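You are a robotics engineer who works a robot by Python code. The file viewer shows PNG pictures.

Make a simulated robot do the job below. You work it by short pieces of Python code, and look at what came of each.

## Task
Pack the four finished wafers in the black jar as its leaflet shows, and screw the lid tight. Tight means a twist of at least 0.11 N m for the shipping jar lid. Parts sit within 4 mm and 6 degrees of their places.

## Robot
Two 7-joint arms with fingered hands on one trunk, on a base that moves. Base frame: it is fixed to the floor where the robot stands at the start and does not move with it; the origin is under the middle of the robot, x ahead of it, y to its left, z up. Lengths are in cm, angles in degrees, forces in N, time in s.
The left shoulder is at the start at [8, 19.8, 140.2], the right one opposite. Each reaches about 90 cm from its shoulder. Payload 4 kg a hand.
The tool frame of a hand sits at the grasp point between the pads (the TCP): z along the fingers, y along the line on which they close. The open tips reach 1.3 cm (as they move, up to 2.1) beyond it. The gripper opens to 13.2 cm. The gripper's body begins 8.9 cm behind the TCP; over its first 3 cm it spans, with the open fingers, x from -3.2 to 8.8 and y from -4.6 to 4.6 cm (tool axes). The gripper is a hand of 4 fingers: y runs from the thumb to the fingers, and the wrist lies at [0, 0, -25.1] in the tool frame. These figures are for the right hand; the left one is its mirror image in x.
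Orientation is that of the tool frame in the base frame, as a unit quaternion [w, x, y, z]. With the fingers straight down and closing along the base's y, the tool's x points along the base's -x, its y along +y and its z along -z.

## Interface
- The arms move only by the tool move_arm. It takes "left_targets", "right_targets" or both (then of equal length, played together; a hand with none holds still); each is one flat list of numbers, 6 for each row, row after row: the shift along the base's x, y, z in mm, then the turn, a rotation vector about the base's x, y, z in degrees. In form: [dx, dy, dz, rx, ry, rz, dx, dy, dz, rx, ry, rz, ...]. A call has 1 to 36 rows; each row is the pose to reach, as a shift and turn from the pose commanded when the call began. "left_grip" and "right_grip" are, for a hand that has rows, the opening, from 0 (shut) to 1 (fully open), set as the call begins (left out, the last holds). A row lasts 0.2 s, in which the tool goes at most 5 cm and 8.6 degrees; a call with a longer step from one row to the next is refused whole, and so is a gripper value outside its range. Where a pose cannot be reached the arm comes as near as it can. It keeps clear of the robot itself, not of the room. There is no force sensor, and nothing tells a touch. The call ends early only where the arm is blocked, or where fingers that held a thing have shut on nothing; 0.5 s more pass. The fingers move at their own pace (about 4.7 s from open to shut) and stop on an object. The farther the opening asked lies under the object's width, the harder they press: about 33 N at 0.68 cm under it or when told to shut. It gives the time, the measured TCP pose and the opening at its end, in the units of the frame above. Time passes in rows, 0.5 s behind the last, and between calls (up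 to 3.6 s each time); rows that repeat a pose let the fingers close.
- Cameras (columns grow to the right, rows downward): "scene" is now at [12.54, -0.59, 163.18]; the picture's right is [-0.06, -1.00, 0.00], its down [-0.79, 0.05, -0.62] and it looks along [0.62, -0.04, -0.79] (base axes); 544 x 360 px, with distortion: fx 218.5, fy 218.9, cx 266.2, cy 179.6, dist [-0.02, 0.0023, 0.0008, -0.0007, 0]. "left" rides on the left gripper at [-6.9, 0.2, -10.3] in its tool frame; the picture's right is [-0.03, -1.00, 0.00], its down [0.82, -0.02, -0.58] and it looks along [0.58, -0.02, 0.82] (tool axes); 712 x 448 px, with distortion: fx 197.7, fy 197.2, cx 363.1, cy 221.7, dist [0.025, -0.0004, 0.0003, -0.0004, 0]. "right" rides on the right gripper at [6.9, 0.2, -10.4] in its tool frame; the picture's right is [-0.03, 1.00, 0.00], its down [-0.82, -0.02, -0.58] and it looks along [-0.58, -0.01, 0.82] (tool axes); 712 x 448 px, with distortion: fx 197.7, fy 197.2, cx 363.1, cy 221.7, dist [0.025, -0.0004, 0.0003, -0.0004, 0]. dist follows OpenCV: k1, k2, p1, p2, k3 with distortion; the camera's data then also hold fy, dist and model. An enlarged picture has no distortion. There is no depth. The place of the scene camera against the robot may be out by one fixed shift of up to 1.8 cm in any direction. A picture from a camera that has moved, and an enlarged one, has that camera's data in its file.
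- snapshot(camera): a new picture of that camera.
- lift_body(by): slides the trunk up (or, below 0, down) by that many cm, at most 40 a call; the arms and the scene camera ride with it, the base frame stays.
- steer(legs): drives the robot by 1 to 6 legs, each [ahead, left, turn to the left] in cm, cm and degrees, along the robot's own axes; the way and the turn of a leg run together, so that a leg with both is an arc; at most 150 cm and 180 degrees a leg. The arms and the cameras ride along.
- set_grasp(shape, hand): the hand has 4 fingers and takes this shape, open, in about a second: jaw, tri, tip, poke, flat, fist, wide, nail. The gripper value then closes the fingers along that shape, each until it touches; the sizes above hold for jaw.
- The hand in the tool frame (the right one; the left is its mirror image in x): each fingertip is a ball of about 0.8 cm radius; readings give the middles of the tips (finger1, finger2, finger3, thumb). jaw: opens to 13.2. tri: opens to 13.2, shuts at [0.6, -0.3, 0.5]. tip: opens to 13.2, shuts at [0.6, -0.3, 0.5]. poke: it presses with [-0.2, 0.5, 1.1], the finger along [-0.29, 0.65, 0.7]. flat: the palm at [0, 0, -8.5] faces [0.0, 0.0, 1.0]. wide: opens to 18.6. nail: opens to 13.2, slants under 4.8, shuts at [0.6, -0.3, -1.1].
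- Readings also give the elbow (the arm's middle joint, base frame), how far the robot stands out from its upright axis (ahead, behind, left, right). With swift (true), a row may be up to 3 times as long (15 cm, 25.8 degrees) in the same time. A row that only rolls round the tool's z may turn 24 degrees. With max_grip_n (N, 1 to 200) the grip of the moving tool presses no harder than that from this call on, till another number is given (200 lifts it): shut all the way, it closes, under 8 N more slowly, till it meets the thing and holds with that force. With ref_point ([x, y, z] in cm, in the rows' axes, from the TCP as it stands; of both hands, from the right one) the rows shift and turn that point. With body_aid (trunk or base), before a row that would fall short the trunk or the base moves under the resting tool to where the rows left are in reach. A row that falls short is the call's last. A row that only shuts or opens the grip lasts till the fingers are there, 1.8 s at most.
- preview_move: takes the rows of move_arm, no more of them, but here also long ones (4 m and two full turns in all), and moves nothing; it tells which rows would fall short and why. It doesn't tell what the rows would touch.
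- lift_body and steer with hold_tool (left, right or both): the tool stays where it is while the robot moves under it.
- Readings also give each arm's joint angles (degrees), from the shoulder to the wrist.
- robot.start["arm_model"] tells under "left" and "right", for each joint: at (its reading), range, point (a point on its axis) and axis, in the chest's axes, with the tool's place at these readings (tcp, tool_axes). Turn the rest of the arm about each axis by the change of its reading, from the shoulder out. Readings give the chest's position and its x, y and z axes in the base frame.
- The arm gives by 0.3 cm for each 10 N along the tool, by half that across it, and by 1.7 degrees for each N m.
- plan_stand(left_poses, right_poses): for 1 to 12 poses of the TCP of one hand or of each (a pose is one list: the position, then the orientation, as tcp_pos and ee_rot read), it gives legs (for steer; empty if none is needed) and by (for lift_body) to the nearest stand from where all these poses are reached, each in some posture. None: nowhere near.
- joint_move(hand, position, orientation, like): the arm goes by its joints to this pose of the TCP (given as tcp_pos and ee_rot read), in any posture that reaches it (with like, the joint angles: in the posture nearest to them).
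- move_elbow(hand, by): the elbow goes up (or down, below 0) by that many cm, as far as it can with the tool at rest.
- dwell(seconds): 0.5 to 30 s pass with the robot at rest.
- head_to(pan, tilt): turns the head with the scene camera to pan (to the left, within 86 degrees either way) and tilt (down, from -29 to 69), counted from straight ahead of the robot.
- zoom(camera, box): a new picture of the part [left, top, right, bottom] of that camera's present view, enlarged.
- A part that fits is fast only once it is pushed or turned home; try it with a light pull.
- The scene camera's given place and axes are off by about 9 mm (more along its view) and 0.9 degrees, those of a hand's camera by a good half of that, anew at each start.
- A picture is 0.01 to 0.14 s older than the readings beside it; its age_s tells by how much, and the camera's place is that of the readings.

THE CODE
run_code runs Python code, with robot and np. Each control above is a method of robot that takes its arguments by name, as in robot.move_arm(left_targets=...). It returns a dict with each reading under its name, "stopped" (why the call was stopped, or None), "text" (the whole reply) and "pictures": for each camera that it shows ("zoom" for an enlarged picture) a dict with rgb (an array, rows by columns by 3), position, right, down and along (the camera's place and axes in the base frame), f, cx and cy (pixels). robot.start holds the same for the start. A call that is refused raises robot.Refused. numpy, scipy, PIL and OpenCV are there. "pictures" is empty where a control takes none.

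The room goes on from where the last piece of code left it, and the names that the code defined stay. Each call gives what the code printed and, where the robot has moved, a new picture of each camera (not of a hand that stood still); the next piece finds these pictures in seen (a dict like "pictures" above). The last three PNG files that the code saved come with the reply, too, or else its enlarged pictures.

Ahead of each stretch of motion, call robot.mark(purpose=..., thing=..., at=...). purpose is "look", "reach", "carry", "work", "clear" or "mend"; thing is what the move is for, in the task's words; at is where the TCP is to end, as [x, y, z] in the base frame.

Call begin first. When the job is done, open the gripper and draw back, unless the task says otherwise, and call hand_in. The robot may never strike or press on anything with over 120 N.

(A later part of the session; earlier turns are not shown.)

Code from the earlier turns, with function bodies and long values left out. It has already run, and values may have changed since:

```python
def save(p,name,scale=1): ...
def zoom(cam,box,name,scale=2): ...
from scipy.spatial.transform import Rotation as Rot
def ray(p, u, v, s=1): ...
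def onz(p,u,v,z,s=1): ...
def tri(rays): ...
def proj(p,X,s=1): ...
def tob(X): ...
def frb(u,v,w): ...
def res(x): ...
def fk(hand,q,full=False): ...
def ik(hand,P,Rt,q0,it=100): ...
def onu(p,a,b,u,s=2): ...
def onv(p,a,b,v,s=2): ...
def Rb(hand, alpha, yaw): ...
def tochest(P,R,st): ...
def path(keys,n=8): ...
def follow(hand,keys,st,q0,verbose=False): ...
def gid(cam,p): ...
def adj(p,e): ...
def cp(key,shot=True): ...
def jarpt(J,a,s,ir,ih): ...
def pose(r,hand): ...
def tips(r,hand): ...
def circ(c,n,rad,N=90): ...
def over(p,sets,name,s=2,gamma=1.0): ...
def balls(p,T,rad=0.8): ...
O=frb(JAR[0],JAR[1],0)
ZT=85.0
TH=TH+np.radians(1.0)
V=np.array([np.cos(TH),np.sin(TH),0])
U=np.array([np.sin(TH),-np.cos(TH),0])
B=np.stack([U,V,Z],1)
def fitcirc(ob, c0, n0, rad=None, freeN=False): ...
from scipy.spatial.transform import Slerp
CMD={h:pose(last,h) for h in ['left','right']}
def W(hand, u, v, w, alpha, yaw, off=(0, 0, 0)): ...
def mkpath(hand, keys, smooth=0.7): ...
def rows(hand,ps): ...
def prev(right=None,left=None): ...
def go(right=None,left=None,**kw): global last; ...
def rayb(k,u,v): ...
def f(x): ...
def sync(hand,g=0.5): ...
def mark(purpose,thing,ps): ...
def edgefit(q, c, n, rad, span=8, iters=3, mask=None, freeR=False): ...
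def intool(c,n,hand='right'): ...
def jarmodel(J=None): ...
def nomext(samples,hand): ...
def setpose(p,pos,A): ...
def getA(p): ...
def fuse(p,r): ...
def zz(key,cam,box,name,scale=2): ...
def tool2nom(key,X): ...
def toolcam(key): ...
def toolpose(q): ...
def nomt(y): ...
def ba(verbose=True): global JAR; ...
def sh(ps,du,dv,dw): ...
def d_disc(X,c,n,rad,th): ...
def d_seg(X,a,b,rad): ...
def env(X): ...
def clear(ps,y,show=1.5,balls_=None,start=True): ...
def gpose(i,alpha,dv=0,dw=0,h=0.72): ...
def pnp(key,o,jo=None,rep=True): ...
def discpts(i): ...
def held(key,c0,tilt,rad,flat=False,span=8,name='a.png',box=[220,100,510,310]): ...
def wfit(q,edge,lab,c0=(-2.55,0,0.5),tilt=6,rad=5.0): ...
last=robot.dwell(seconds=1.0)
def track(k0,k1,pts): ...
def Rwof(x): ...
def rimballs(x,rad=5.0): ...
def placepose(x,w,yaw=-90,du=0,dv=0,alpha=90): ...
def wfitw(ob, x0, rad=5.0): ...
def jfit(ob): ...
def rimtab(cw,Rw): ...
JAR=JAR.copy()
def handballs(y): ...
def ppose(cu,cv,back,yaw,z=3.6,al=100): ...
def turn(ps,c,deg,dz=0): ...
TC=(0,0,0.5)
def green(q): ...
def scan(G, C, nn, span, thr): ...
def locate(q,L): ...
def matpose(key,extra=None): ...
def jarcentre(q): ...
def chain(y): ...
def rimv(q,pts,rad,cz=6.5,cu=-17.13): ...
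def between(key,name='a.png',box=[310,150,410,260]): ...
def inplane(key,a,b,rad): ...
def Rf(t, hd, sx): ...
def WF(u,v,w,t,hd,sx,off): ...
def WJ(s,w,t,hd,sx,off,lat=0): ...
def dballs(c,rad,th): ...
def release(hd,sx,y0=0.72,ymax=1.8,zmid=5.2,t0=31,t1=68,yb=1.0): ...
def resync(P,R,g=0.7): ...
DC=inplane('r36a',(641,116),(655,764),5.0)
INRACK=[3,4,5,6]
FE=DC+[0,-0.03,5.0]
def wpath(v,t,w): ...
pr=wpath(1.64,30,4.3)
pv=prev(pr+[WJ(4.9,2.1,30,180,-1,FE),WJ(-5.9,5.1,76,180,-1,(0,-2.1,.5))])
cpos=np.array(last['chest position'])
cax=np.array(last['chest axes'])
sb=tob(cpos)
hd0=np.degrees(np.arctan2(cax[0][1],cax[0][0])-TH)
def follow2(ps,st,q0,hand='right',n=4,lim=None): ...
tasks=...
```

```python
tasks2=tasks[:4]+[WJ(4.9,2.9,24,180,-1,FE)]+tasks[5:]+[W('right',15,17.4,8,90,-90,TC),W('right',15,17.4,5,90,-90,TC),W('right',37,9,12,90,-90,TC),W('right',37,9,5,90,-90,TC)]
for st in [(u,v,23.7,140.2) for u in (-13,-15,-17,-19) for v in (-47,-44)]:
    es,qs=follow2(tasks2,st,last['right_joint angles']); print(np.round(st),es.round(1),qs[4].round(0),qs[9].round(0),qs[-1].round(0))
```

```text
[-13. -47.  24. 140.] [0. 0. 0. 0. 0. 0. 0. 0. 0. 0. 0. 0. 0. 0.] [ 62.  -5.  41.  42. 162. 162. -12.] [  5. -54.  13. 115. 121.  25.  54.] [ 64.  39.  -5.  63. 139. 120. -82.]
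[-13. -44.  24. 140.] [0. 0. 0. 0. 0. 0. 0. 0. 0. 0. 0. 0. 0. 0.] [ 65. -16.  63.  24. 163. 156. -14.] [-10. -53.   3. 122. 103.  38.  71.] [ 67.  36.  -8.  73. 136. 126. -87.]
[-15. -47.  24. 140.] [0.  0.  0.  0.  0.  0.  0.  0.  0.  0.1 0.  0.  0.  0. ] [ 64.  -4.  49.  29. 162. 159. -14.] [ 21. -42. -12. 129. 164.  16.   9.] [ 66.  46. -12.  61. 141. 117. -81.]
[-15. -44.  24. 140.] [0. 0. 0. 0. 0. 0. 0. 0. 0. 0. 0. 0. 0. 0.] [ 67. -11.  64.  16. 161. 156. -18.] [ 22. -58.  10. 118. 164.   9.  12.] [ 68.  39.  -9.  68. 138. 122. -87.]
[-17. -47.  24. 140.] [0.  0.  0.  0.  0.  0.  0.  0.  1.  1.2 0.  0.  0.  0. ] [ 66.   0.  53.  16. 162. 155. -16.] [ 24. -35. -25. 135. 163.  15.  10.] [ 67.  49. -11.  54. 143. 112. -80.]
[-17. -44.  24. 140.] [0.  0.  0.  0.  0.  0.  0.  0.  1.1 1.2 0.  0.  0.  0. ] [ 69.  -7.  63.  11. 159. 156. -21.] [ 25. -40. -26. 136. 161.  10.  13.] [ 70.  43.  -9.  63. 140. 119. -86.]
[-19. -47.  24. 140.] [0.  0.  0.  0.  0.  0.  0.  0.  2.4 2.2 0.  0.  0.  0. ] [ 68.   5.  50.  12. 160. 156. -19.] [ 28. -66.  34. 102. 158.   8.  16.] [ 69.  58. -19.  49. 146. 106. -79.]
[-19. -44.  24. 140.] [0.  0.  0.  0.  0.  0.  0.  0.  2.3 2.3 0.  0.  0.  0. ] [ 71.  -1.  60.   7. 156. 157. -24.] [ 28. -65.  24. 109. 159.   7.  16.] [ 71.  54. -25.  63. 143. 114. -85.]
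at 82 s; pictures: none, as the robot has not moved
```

```python
pr=mkpath('right',[(WF(-17.1,1.44,17.2,90,90,1,TC),1.6),(WF(-8,-1.4,17.4,88,260,-1,TC),2.8),(WF(-4,-1.4,16.5,78,245,-1,TC),2.8)])
clear(pr,0,3,balls_=dballs(DC,5,.1)); pv=prev(pr)
assert 'every row is in reach' in pv['text']
r=go(pr)
d=-11.5*U+1.0*V; print(d)
last=robot.steer(legs=[[float(d[0]),float(d[1]),0]],hold_tool="both"); print(last['text'])
print(tob(pose(last,'right')[0]),tob(CMD['right'][0]),tob(pose(last,'left')[0]),tob(last['chest position']))
```

```text
clearance {'disc3': (2.72, 1), 'rail': (0.47, 1)}
12 rows: every row is in reach
right fingertips at the last pose, as now bent (base frame): [[73.7, 4.0, 101.7], [76.4, 6.4, 101.8], [77.1, 5.5, 101.5], [74.5, 3.1, 101.5]]
12 rows; t 85.1 stopped None
  right bench [-3.99 -1.17 16.94] err [-0.04  0.13 -0.05] [ 0.16 -0.13  0.18] w 0.0 
   tips [[1.83, 0.64, 0.55], [-1.8, 0.67, 0.36], [-1.77, -0.63, 0.41], [1.85, -0.67, 0.4]] 
   q [1.1, -27.7, 83.5, 54.7, 115.3, 164.3, -23.1]
[ 5.5  10.15  0.  ]
time_s: 87.5
left_tcp_pos: [87.17, 41.06, 101.02]
left_ee_rot: [-0.144, -0.642, 0.743, -0.125]
left_gripper_width: 13.21
left_shape: jaw
left_fingertips: [[-1.71, 7.46, 0.51], [1.81, 7.38, 0.54], [1.8, -7.38, 0.57], [-1.8, -7.47, 0.56]]
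left_joint angles: [4.8, 4.7, 40.2, 70.5, 129.0, 165.2, -77.6]
left_elbow: [59.11, 47.84, 115.06]
right_tcp_pos: [75.58, 4.58, 101.93]
right_ee_rot: [-0.037, -0.354, 0.93, 0.096]
right_gripper_width: 0.0
right_shape: tip
right_fingertips: [[1.83, 0.64, 0.55], [-1.8, 0.67, 0.36], [-1.77, -0.63, 0.41], [1.85, -0.67, 0.4]]
right_joint angles: [10.1, -37.1, 90.6, 55.2, 114.9, 162.9, -31.6]
right_elbow: [49.0, 5.98, 120.33]
trunk travel left (down, up): [-81.7, 2.3]
robot x, y, heading: [35.62, 26.67, 0.4]
stands out: [60.2, 27.5, 29.0, 31.0]
chest position: [35.84, 26.57, 140.78]
chest axes: [[1.0, 0.0039, -0.0023], [-0.0039, 1.0, -0.0002], [0.0023, 0.0002, 1.0]]
head pan, tilt: [-3.5, 51.9]
cut short: leg 1
[-4.   -1.13 16.93] [-3.96 -1.31 16.99] [-42.08  -5.05  16.02] [ -8.32 -46.34  55.78]
at 87 s; pictures: scene, right
```

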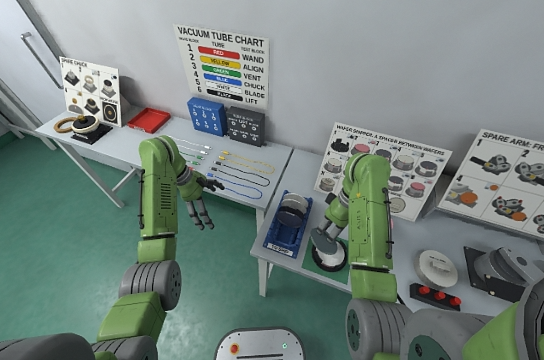

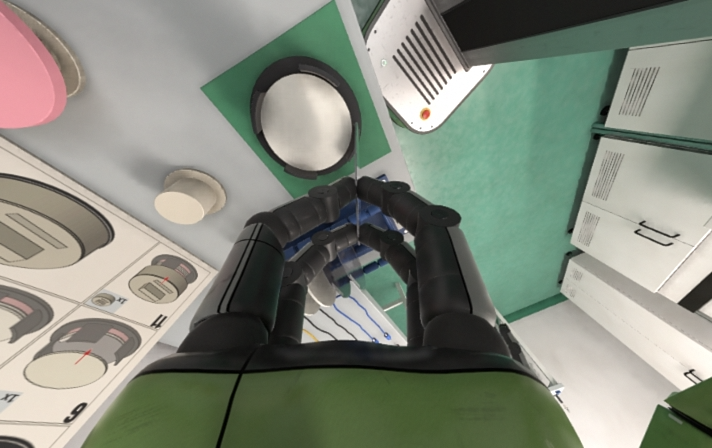

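```python
zz('r38a','right',[190,0,420,240],'a.png'); q=matpose('r38a'); P,R=toolpose(q); print(tob(P),tob(CMD['right'][0])); x=jarcentre(q); resync(P,R,1.0)
CMD['left']=pose(last,'left')
pr=mkpath('right',[(WF(2.5,-0.5,13,36,186,-1,TC),2.8),(WJ(4.7,4.3,30,180,-1,FE),1.5)])
pv=prev(pr+[WJ(4.9,2.1,30,180,-1,FE),WJ(-4.4,5.2,60,180,-1,(0,-1.8,.5)),WJ(-5.9,5.1,76,180,-1,(0,-2.1,.5))])
```

```text
mat [18, 30, 29, 29] [-0.   -0.05 -0.08  0.06  0.01 -0.01]
[-3.95 -1.19 16.94] [-3.96 -1.31 16.99]
jar centre [0.11 0.01 6.37] 74 0.04
18 rows: right hand would fall short: row 16 (row 16: joint 5, 6 at its end (1 is at the shoulder); short by 0.6 cm and 0.0 degrees; another posture of the arm reaches the last pose; with body_aid the robot looks for a place from which the rows are in reach)
right fingertips at the last pose, as now bent (base frame): [[72.0, -1.8, 90.8], [75.3, -3.3, 90.9], [74.8, -4.4, 90.6], [71.5, -2.9, 90.6]]
at 87 s; pictures: scene, a.png
```

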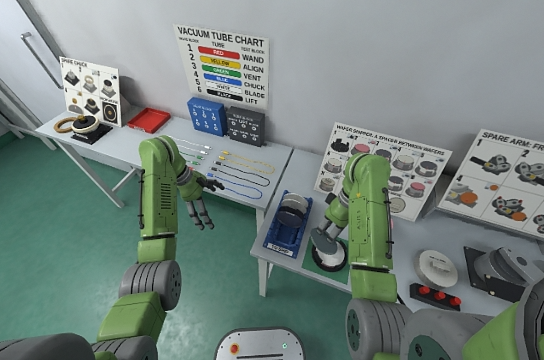

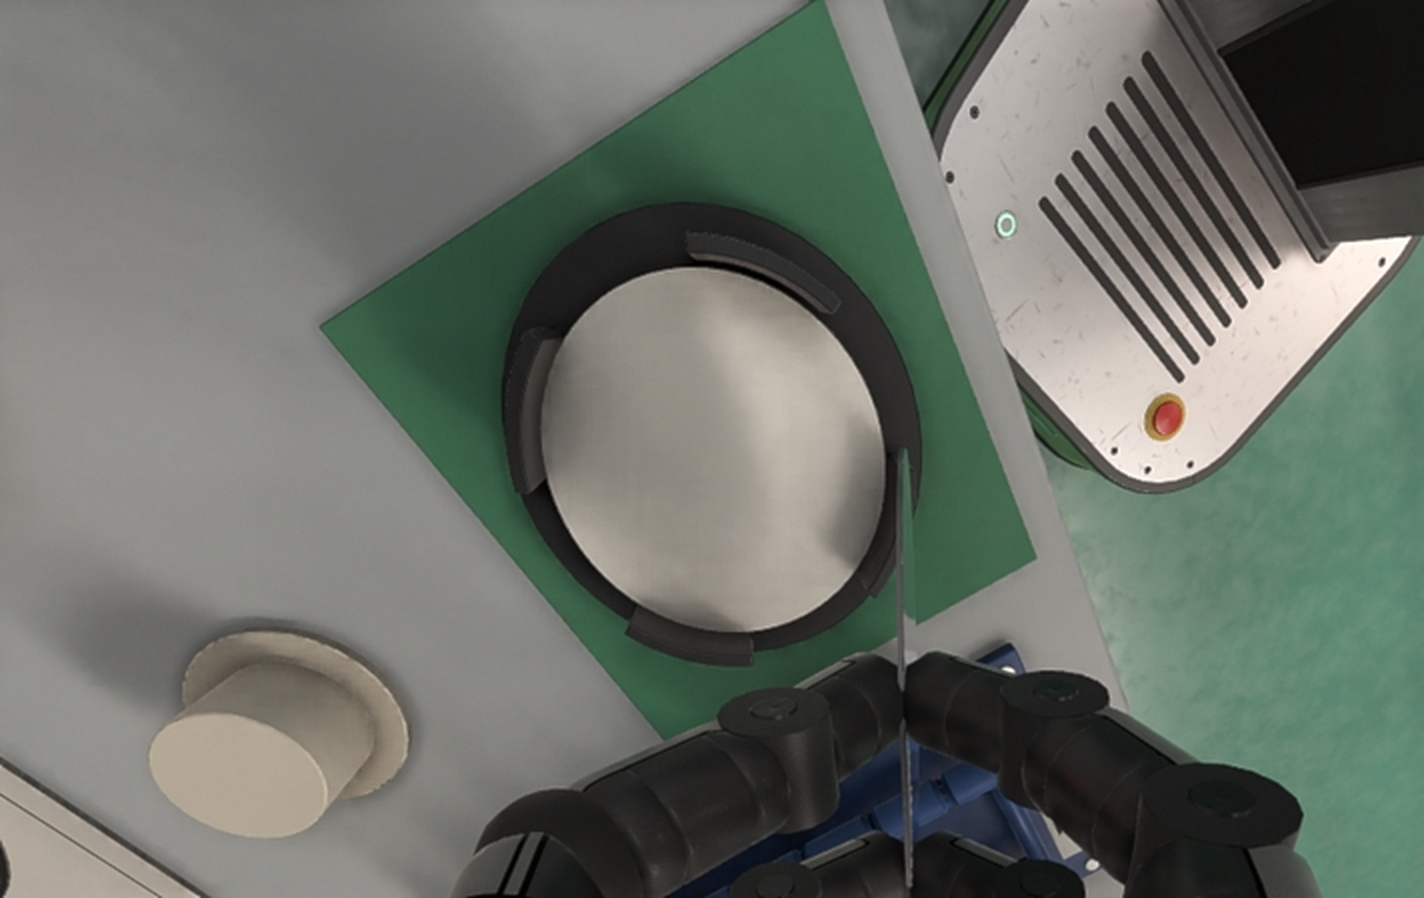

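```python
JAR[:2]=x
pr=mkpath('right',[(WF(2.5,-0.5,13.3,42,190,-1,TC),2.8)])
r=go(pr)
d=-5.6*U+0.5*V
last=robot.steer(legs=[[float(d[0]),float(d[1]),0]],hold_tool="right"); print(last['text'][-200:],last['right_joint angles'])
print(tob(pose(last,'right')[0]),tob(CMD['right'][0]),tob(pose(last,'left')[0]),tob(last['chest position']))
CMD['left']=pose(last,'left'); sync('right',0.5)
pr=mkpath('right',[(WJ(4.7,4.3,30,180,-1,FE),1.5,6)],smooth=0.5)
pv=prev(pr+[WJ(4.9,2.1,29,180,-1,FE),WJ(4.9,2.9,25,180,-1,FE),WJ(-4.4,5.2,60,180,-1,(0,-1.8,.5)),WJ(-5.9,5.1,76,180,-1,(0,-2.1,.5))])
if 'every row is in reach' in pv['text']:
    r=go(pr)
    zz('r37a','right',[150,40,460,290],'a.png')
    zz('l37a','left',[295,225,385,305],'b.png')
    zz('s37a','scene',[305,222,380,297],'c.png')
```

```text
11 rows; t 90.4 stopped None
  right bench [ 2.95 -0.46 13.8 ] err [ 0.08 -0.02  0.17] [-0.07 -0.11 -0.29] w 0.0 
   tips [[1.83, 0.64, 0.55], [-1.8, 0.67, 0.36], [-1.77, -0.63, 0.41], [1.85, -0.67, 0.4]] 
   q [47.1, -28.3, 70.9, 53.3, 149.7, 165.0, -4.2]
1.52, 0.4]
stands out: [60.1, 27.5, 28.9, 57.3]
chest position: [38.46, 31.23, 140.69]
chest axes: [[1.0, 0.0039, -0.0013], [-0.0039, 1.0, 0.0011], [0.0014, -0.0011, 1.0]]
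head pan, tilt: [-3.5, 51.9] [54.9, -26.9, 84.4, 31.4, 144.2, 165.0, -16.3]
[ 2.99 -0.53 13.63] [ 2.87 -0.44 13.63] [-47.33  -4.62  16.12] [-13.64 -45.8   55.69]
10 rows: every row is in reach
right fingertips at the last pose, as now bent (base frame): [[72.1, -1.9, 90.8], [75.3, -3.3, 90.9], [74.9, -4.4, 90.6], [71.6, -2.9, 90.6]]
6 rows; t 94.0 stopped None
  right bench [ 3.77 -0.04  9.26] err [-0.01  0.    0.1 ] [-0.34 -0.17 -0.14] w 0.0 
   tips [[1.83, 0.64, 0.55], [-1.8, 0.67, 0.36], [-1.77, -0.63, 0.41], [1.85, -0.67, 0.4]] 
   q [62.6, -17.3, 61.8, 36.5, 159.8, 159.1, -9.2]
at 94 s; pictures: scene, right, left, a.png, b.png, c.png
```

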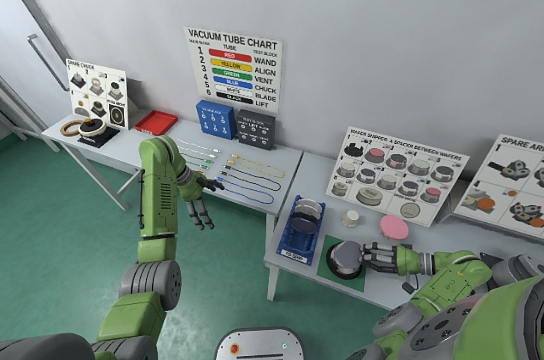

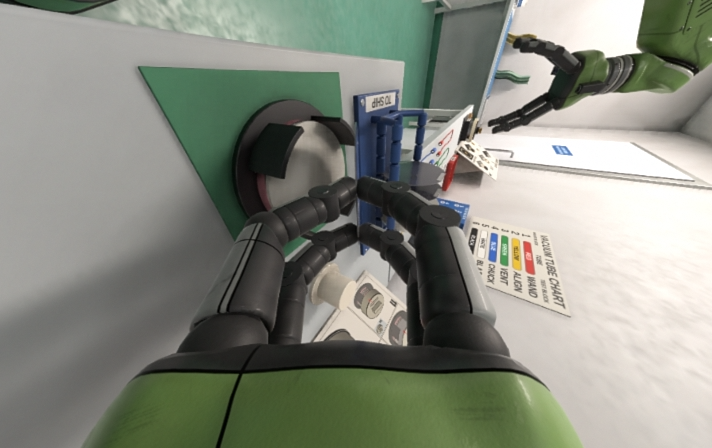

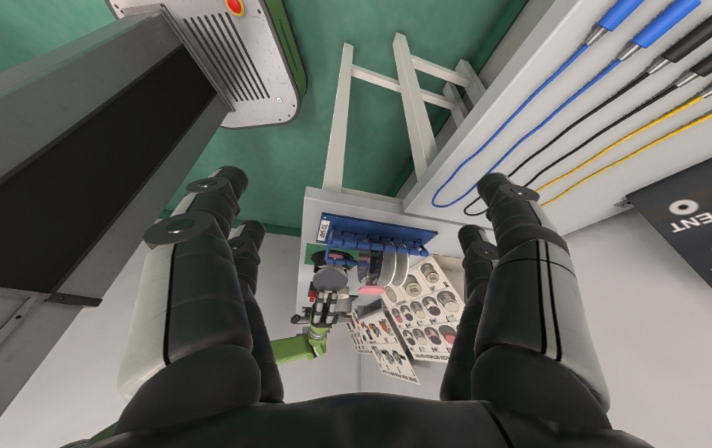

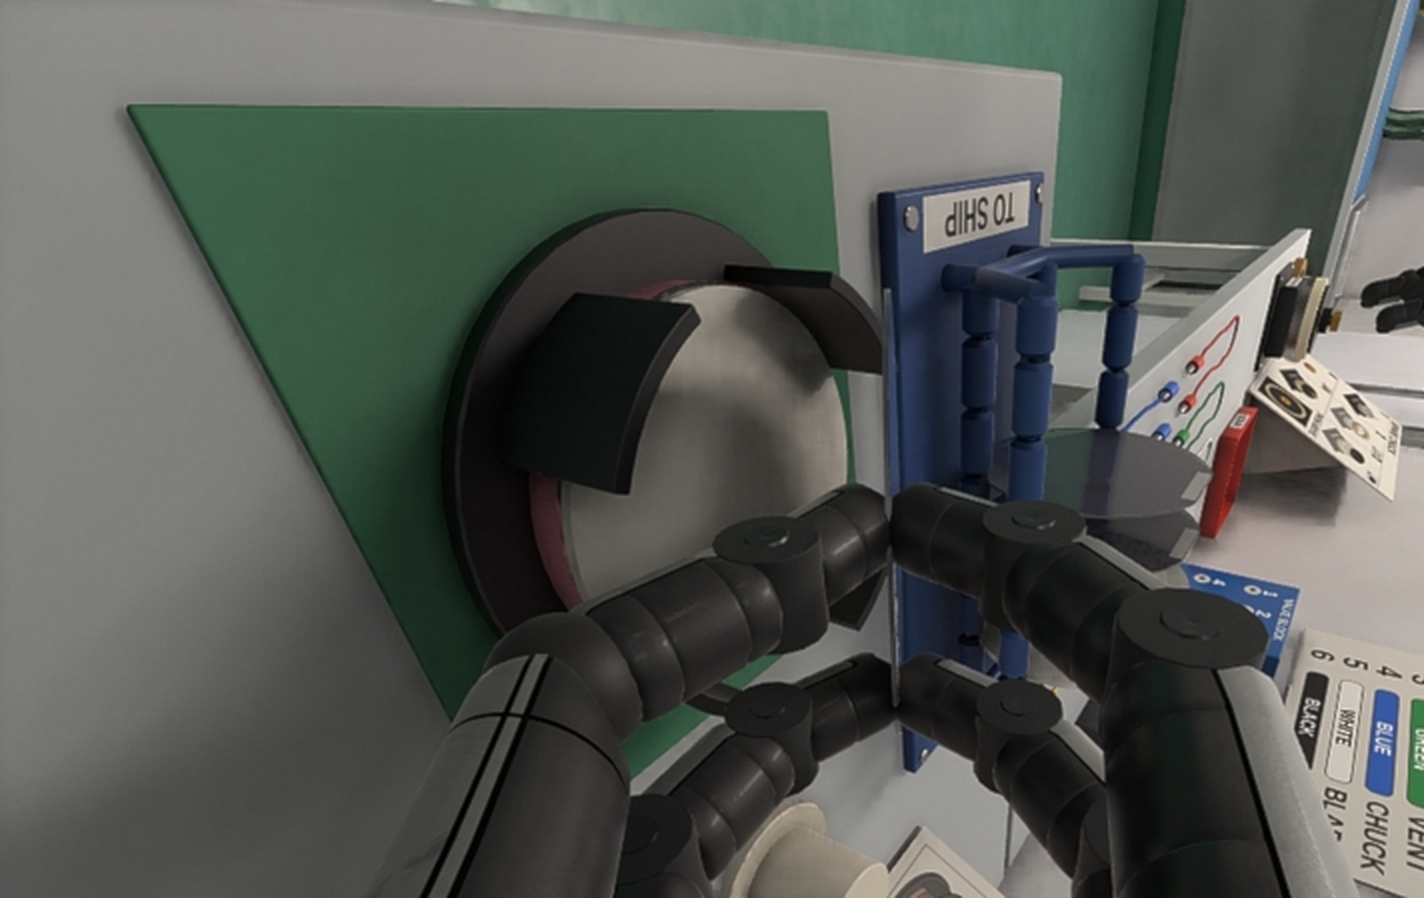

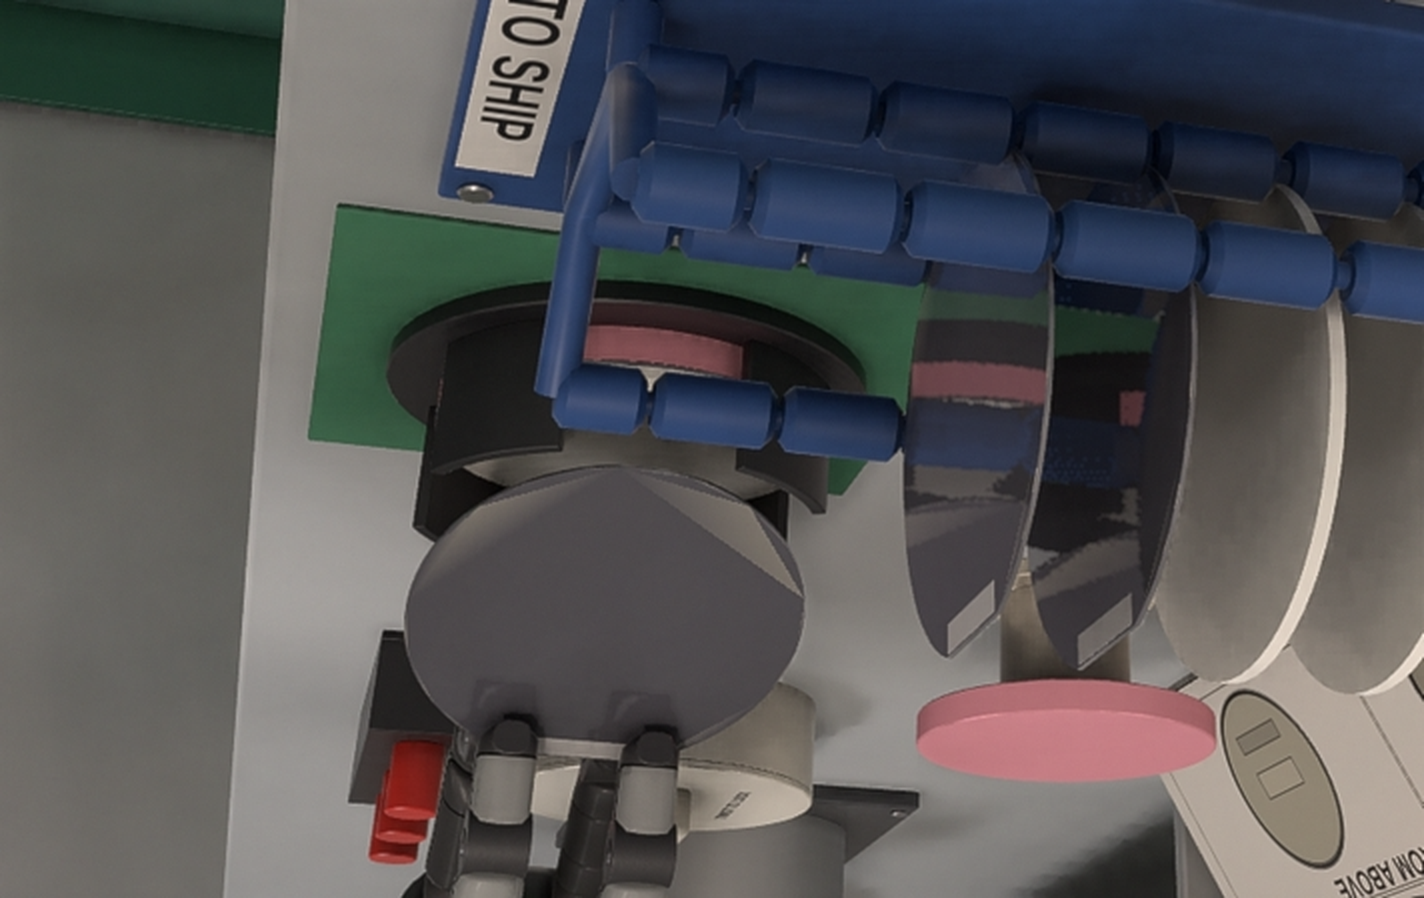

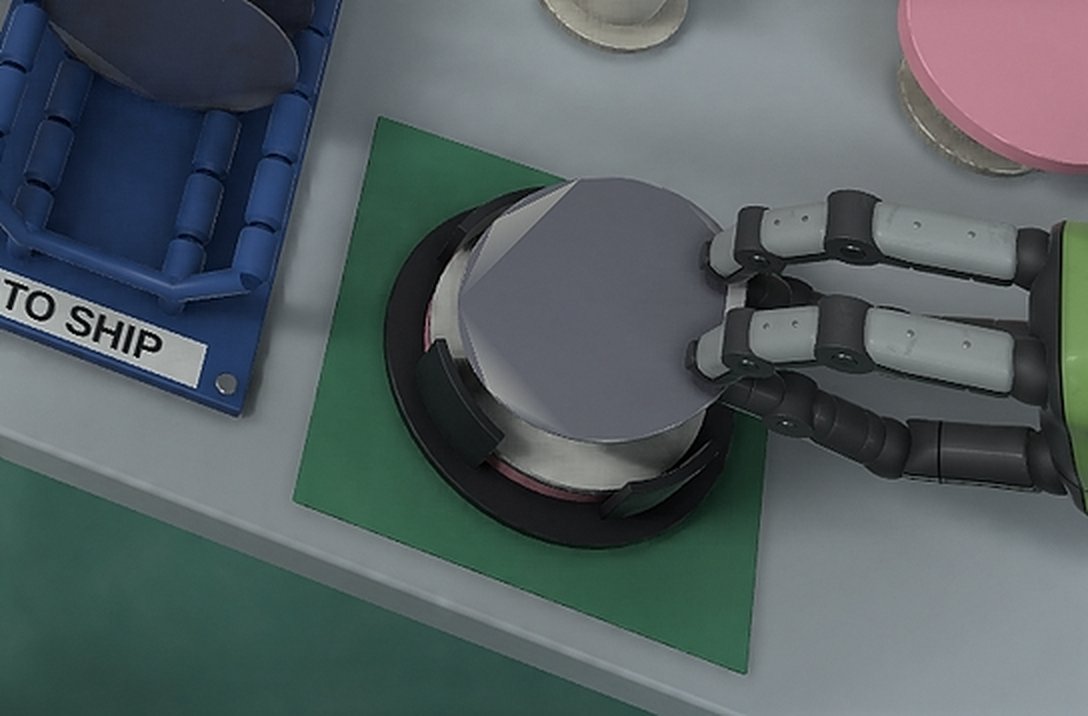

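```python
q=matpose('r37a',dict(Snr=(912,217),Lnr=(924,197),Lfr=(923,253),Lnl=(1030,181),Lfl=(1028,230))); P,R=toolpose(q); print(tob(P),tob(CMD['right'][0]),B.T@Rot.from_matrix(R@CMD['right'][1].T).as_rotvec(degrees=True)); print('FE by tool',tob(P+R@FE))
qs=matpose('s37a',dict(Snr=(226,382),Lfr=(210,347),Lnr=(196,388))); jarcentre(qs)
ql=matpose('l37a',dict(Mnl=(337,207),Mnr=(308,439),Lnr=(454,167),Lfr=(534,177),Snr=(474,194),W3l=(993,579),W4l=(1131,592)))
cs,Rs=wfitw([(qs,[(458,300),(490,227),(550,186),(610,177),(690,202),(690,415),(600,442),(520,419),(475,365)],None),(ql,[(404,625),(450,530),(530,481),(620,466),(720,492),(785,553),(805,610),(770,692),(440,702)],None)],[0,0,7,0,-30,0])
fe=cs+Rs@np.array([-5,0,-0.08]); print('FE by pictures',fe,'in tool',R.T@(frb(*fe)-P))
```

```text
mat [9, 30, 21, 9] [-0.04  0.03  0.04  0.23  0.06 -0.04]
[ 3.77 -0.05  9.16] [ 3.78 -0.05  9.16] [-0.34 -0.19  0.08]
FE by tool [-4.58  0.02  4.27]
mat [30, 30, 17, 13] [ 0.01  0.01  0.01 -0.02  0.01  0.  ]
jar centre [0.12 0.05 6.38] 64 0.25
mat [9, 30, 6, 7] [-0.04  0.07 -0.05 -0.04  0.04  0.1 ]
disc [ -0.19  -0.02   6.81   0.25 -30.24  -0.  ] rms 2.3
FE by pictures [-4.47 -0.01  4.22] in tool [ 0.   -0.13  9.6 ]
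at 94 s; pictures: none, as the robot has not moved
```

```python
resync(P,R,0.8); FE=np.array([-0.02,-0.08,9.63])
pr=mkpath('right',[(WJ(4.88,2.17,29,180,-1,FE),0.7)],smooth=0.5); clear(pr,0.65); clear(pr,0,balls_=dballs(FE-[0,0,5],5,.1))
mark("carry","wafer",pr)
r=go(pr)
def release(hd,sx,t0,y0=0.66,ymax=2.0,zmid=5.2,t1=72,yb=0.87):
    P0,R0=CMD['right']; h=np.radians(hd+JAR[2]); d=np.array([np.cos(h),np.sin(h)]); l=np.array([-d[1],d[0]])
    b=tob(P0+R0@np.array([0,sx*yb,0.5])); s0=(b[:2]-JAR[:2])@d; lat=(b[:2]-JAR[:2])@l; z0=b[2]
    f=np.array([0.03,0.11,0.23,0.37,0.52,0.67,0.8,0.9,0.97,1,1])
    ss=np.interp(f,[0,0.8],[s0,-4.3])-np.array([0]*7+[0.35,0.8,1.25,1.6]); zs=np.interp(f,[0,0.2,0.8,1],[z0,z0-0.1,zmid,zmid-0.12]); al=t0+(t1-t0)*f
    ys=[min(y0+0.28*(i+1),ymax) for i in range(len(f))]
    ps=[WJ(s,z,a,hd,sx,(0,sx*y,0.5),lat) for s,z,a,y in zip(ss,zs,al,ys)]
    out=[]
    for p_,y in zip(ps,ys):
        H=handballs(min(y+0.25,ymax+0.1)); X=(p_[0]+H[:,:3]@p_[1].T-O)@B; e=env(X); out.append(min((e[k]-H[:,3]).min() for k in e))
    print('s',ss,'\nz',zs,'\nclear',np.array(out)); return ps
pr=release(180,-1,29); prev(pr)
zz('r39a','right',[150,40,460,290],'a.png'); q=matpose('r39a'); P,R=toolpose(q); print('FE by tool',tob(P+R@FE))
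zz('s39a','scene',[305,222,380,297],'c.png')
```

```text
clearance {'post': (0.53, 6)}
clearance {'post': (0.08, 5), 'base': (1.36, 6)}
6 rows; t 95.5 stopped None
  right bench [ 3.61 -0.07  6.88] err [-0.01 -0.03 -0.03] [ 0.37 -0.24  0.02] w 0.0 
   tips [[1.83, 0.64, 0.55], [-1.8, 0.67, 0.36], [-1.74, -0.49, 0.41], [1.83, -0.43, 0.37]] 
   q [62.7, -13.9, 55.4, 36.4, 163.8, 154.3, -7.8]
s [-3.52 -3.6  -3.72 -3.86 -4.02 -4.17 -4.3  -4.65 -5.1  -5.55 -5.9 ] 
z [5.89 5.85 5.78 5.63 5.48 5.33 5.2  5.14 5.1  5.08 5.08] 
clear [0.35 0.48 0.62 0.63 0.65 0.52 0.37 0.27 0.3  0.43 0.64]
11 rows: every row is in reach
right fingertips at the last pose, as now bent (base frame): [[72.0, -2.0, 90.9], [75.2, -3.5, 91.0], [74.8, -4.4, 90.7], [71.5, -3.0, 90.6]]
mat [8, 30, 17] [-0.05  0.06 -0.01  0.02  0.   -0.04]
FE by tool [-4.74  0.03  2.11]
at 96 s; pictures: scene, right, a.png, c.png
```

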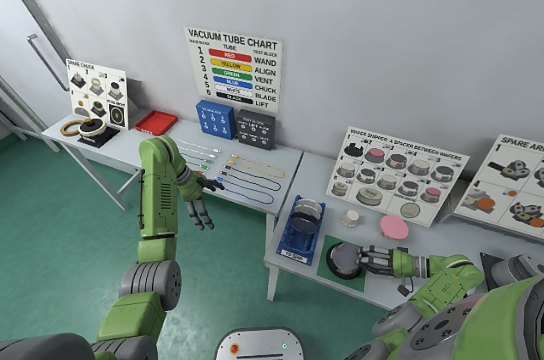

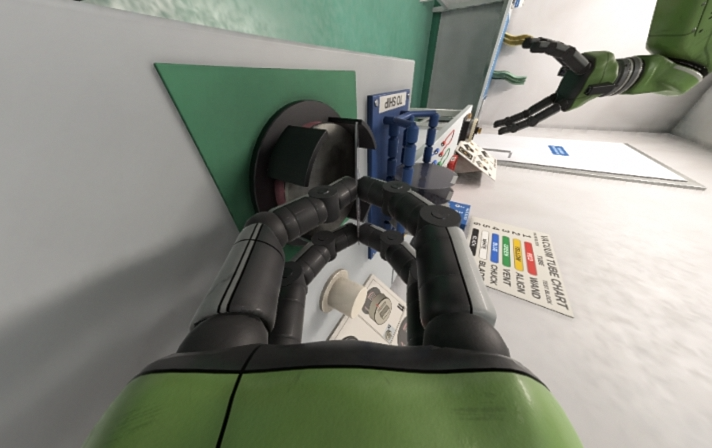

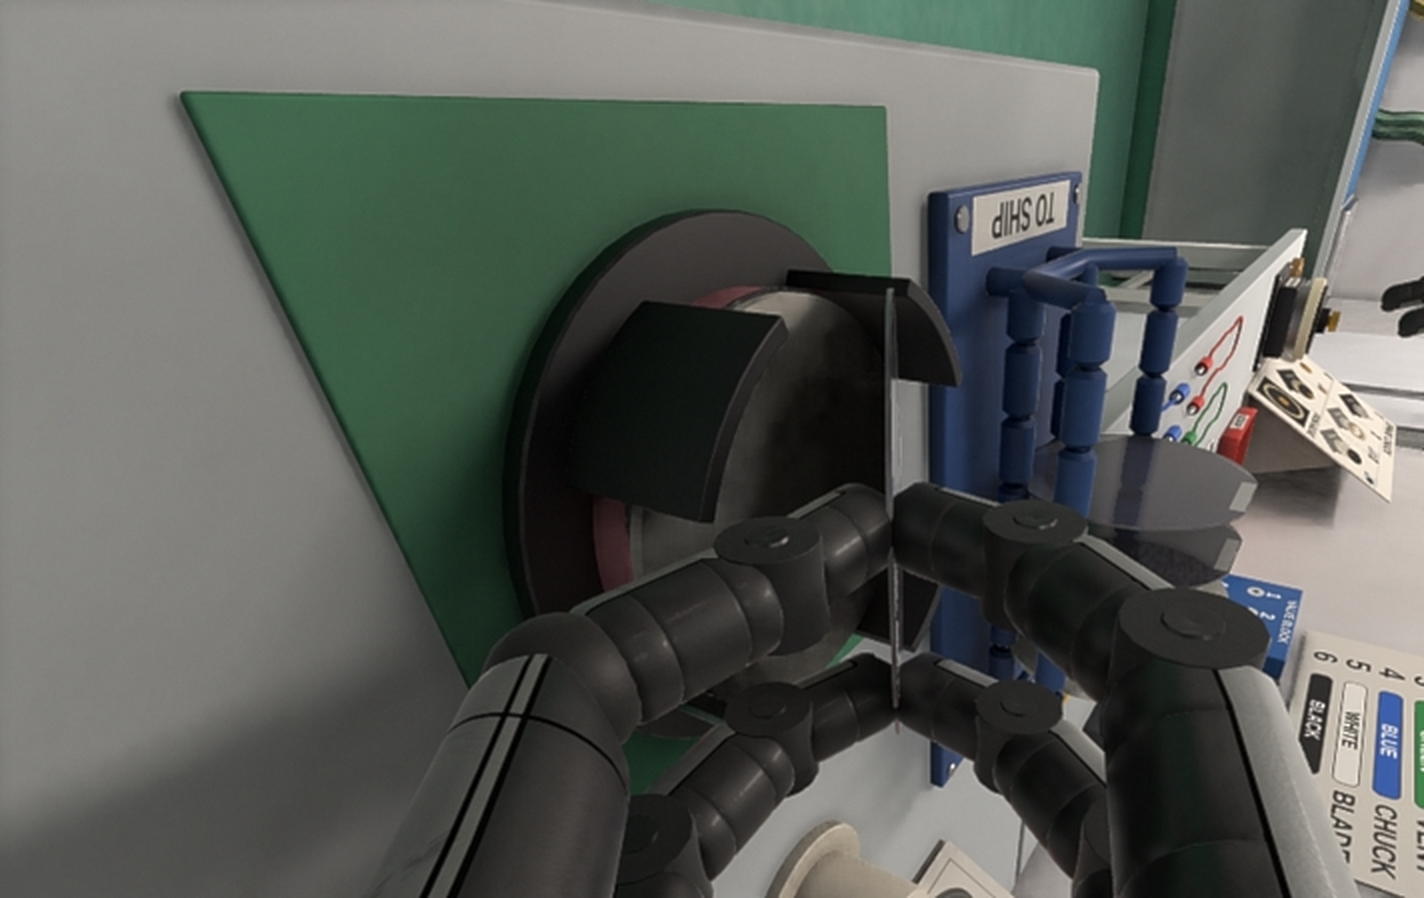

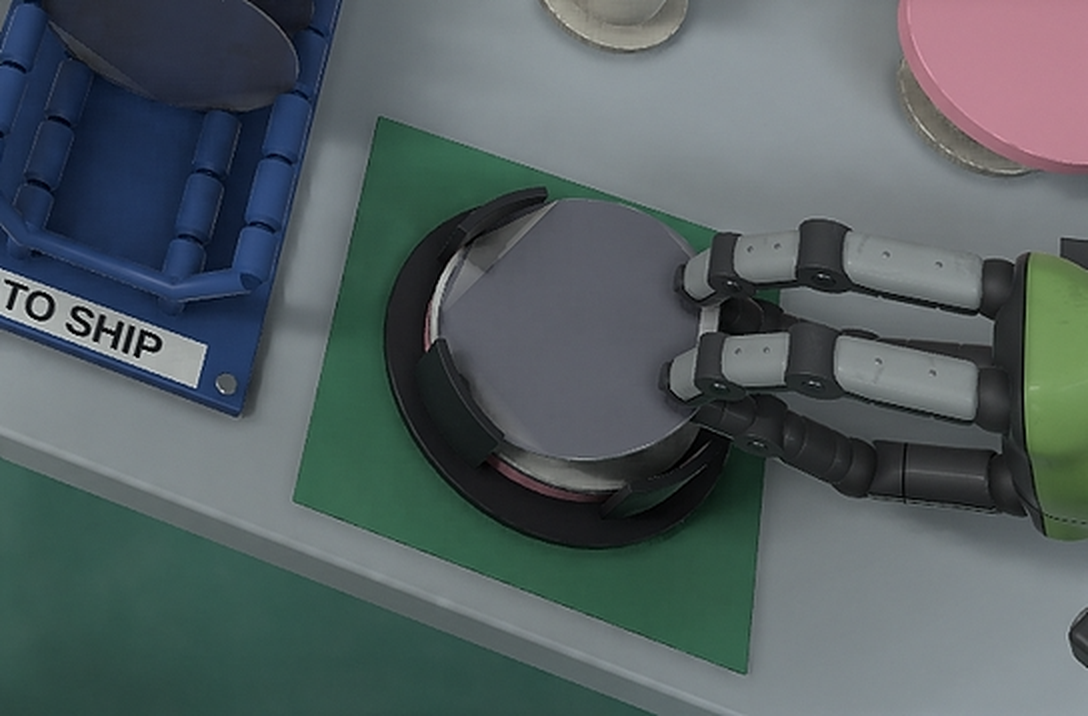

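```python
mark("clear","wafer",pr); r=go(pr,right_grip=2.4/13.2)
print(r['text'][:900] if isinstance(r,dict) else r)
import inspect
```

```text
11 rows; t 98.0 stopped None
  right bench [ 4.13 -0.06  6.18] err [-0.14 -0.02  0.01] [ 0.17  0.4  -0.19] w 2.39 
   tips [[1.85, 1.98, 0.51], [-1.79, 1.99, 0.48], [-1.74, -2.02, 0.44], [1.81, -1.95, 0.46]] 
   q [43.7, -34.5, 63.1, 70.5, 149.9, 131.6, 26.3]
time_s: 98.0
left_tcp_pos: [89.86, 45.89, 101.08]
left_ee_rot: [-0.144, -0.642, 0.743, -0.125]
left_gripper_width: 13.21
left_shape: jaw
left_fingertips: [[-1.71, 7.46, 0.51], [1.81, 7.38, 0.54], [1.8, -7.38, 0.57], [-1.8, -7.47, 0.56]]
left_joint angles: [4.8, 4.8, 40.1, 70.5, 129.0, 165.1, -77.6]
left_elbow: [61.79, 52.63, 114.67]
right_tcp_pos: [73.32, -3.3, 91.18]
right_ee_rot: [0.035, 0.207, 0.965, 0.156]
right_gripper_width: 2.39
right_shape: tip
right_fingertips: [[1.85, 1.98, 0.51], [-1.79, 1.99, 0.48], [-1.74, -2.02, 0.44], [1.81, -1.95, 0.46]]
right_joint angles: [43.7, -34.5, 63.1, 70.5, 149.9, 131.6, 26.3]
right_elbow: [47.72, 10.62, 113.77]
right joints allow a turn about the tool's z of: [150.0, -80.0]
trunk travel left (down, up): [-81.7, 2.3]
robot x, y, heading: [38.3, 31.53, 0.4]
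stands out: [60.2, 27.5, 29.0, 47.6]
chest position: [38.45, 31.5, 140.78]
chest axes: [[1.
at 98 s; pictures: scene, right
```

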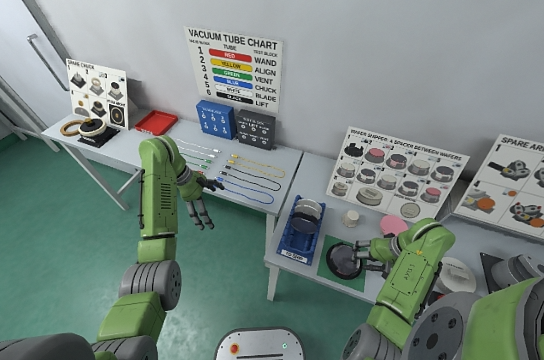

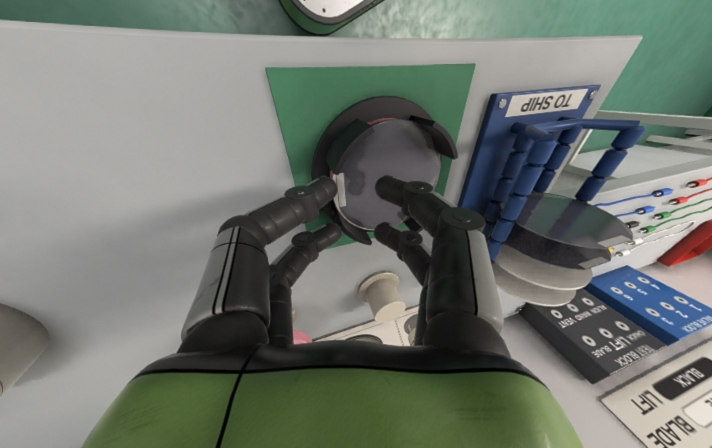

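```python
zz('w2r','right',[300,85,475,260],'a.png'); zz('w2l','left',[295,225,385,305],'b.png'); zz('w2s','scene',[305,222,380,297],'c.png')
```

```text
at 98 s; pictures: a.png, b.png, c.png
```

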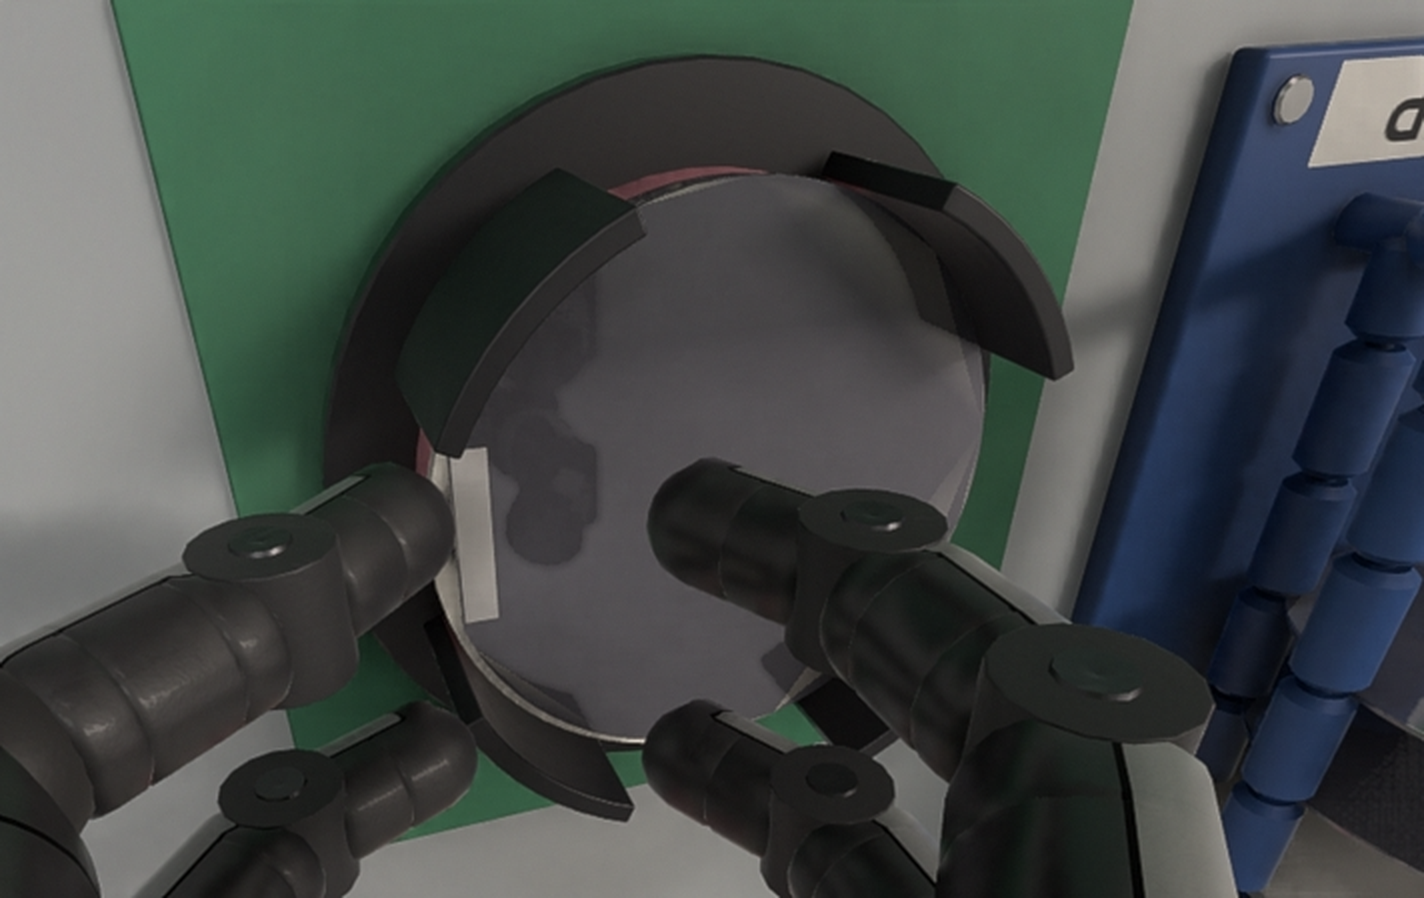

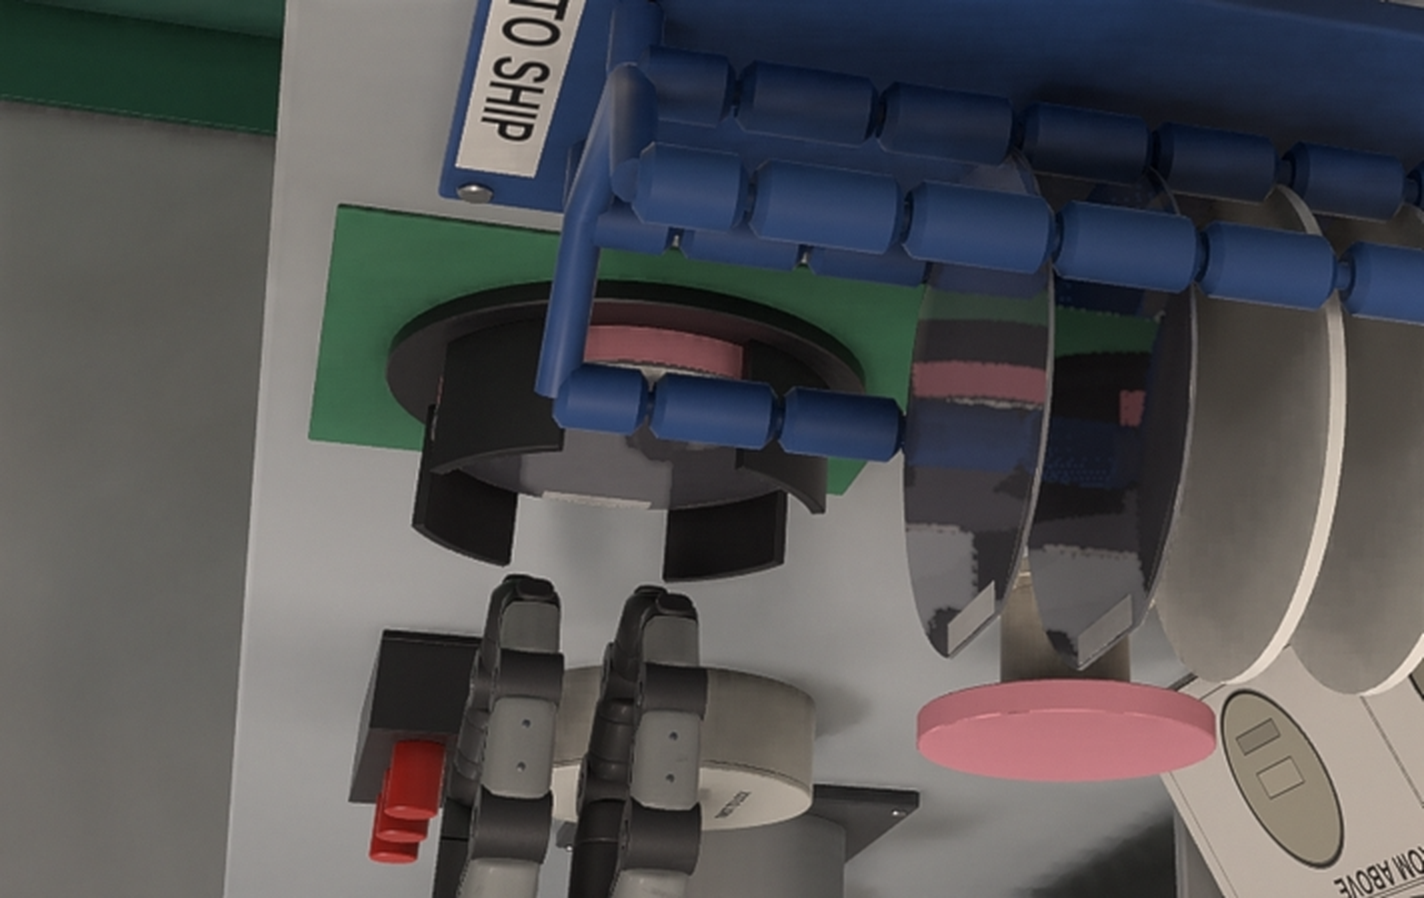

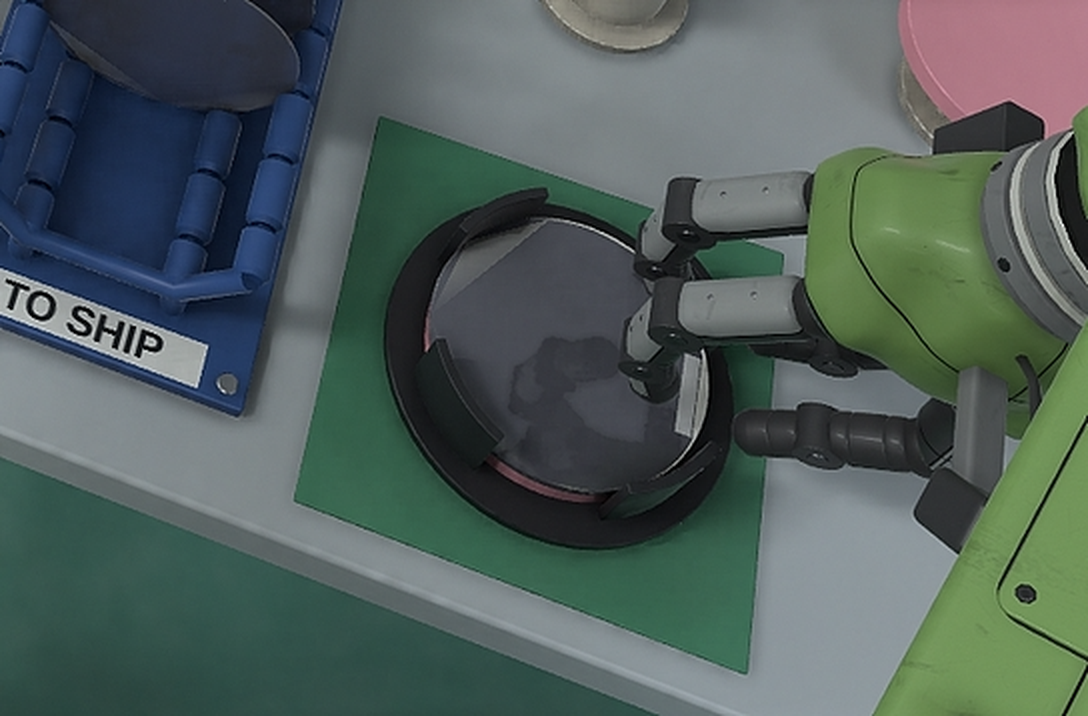

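```python
q=matpose('w2r'); jc=jarcentre(q); qs=matpose('w2s'); jarcentre(qs)
c,Rw=wfitw([(q,[(700,186),(760,175),(820,180),(982,400),(975,470),(600,736),(540,714),(490,670),(770,715)],[(498,618),(486,448)])],[0.1,0,2.2,0,0,0])
a=tob(onz(q,498,618,ZT+2.2,2)); b=tob(onz(q,486,448,ZT+2.2,2)); print(a,b,np.degrees(np.arctan2(-(a-b)[0],(a-b)[1])))
print(JAR,INRACK)
over(q,[jarmodel(JAR) if True else None],'a.png',gamma=0.7)
```

```text
mat [18, 16, 9] [-0.    0.    0.02 -0.    0.01 -0.02]
jar centre [0.02 0.04 6.4 ] 46 0.55
mat [30, 30, 20, 24] [ 0.01  0.01  0.01 -0.02  0.01  0.  ]
jar centre [ 0.09 -0.    6.36] 72 0.23
disc [-0.05 -0.02  2.21  0.09 -0.25 -1.5 ] rms 0.9
[4.08 1.42 2.2 ] [ 4.03 -1.59  2.2 ] -0.9393815193398126
[ 0.11  0.01 -0.55 20.66  5.19  5.51  3.29  0.78] [3, 4, 5, 6]
at 98 s; pictures: a.png
```

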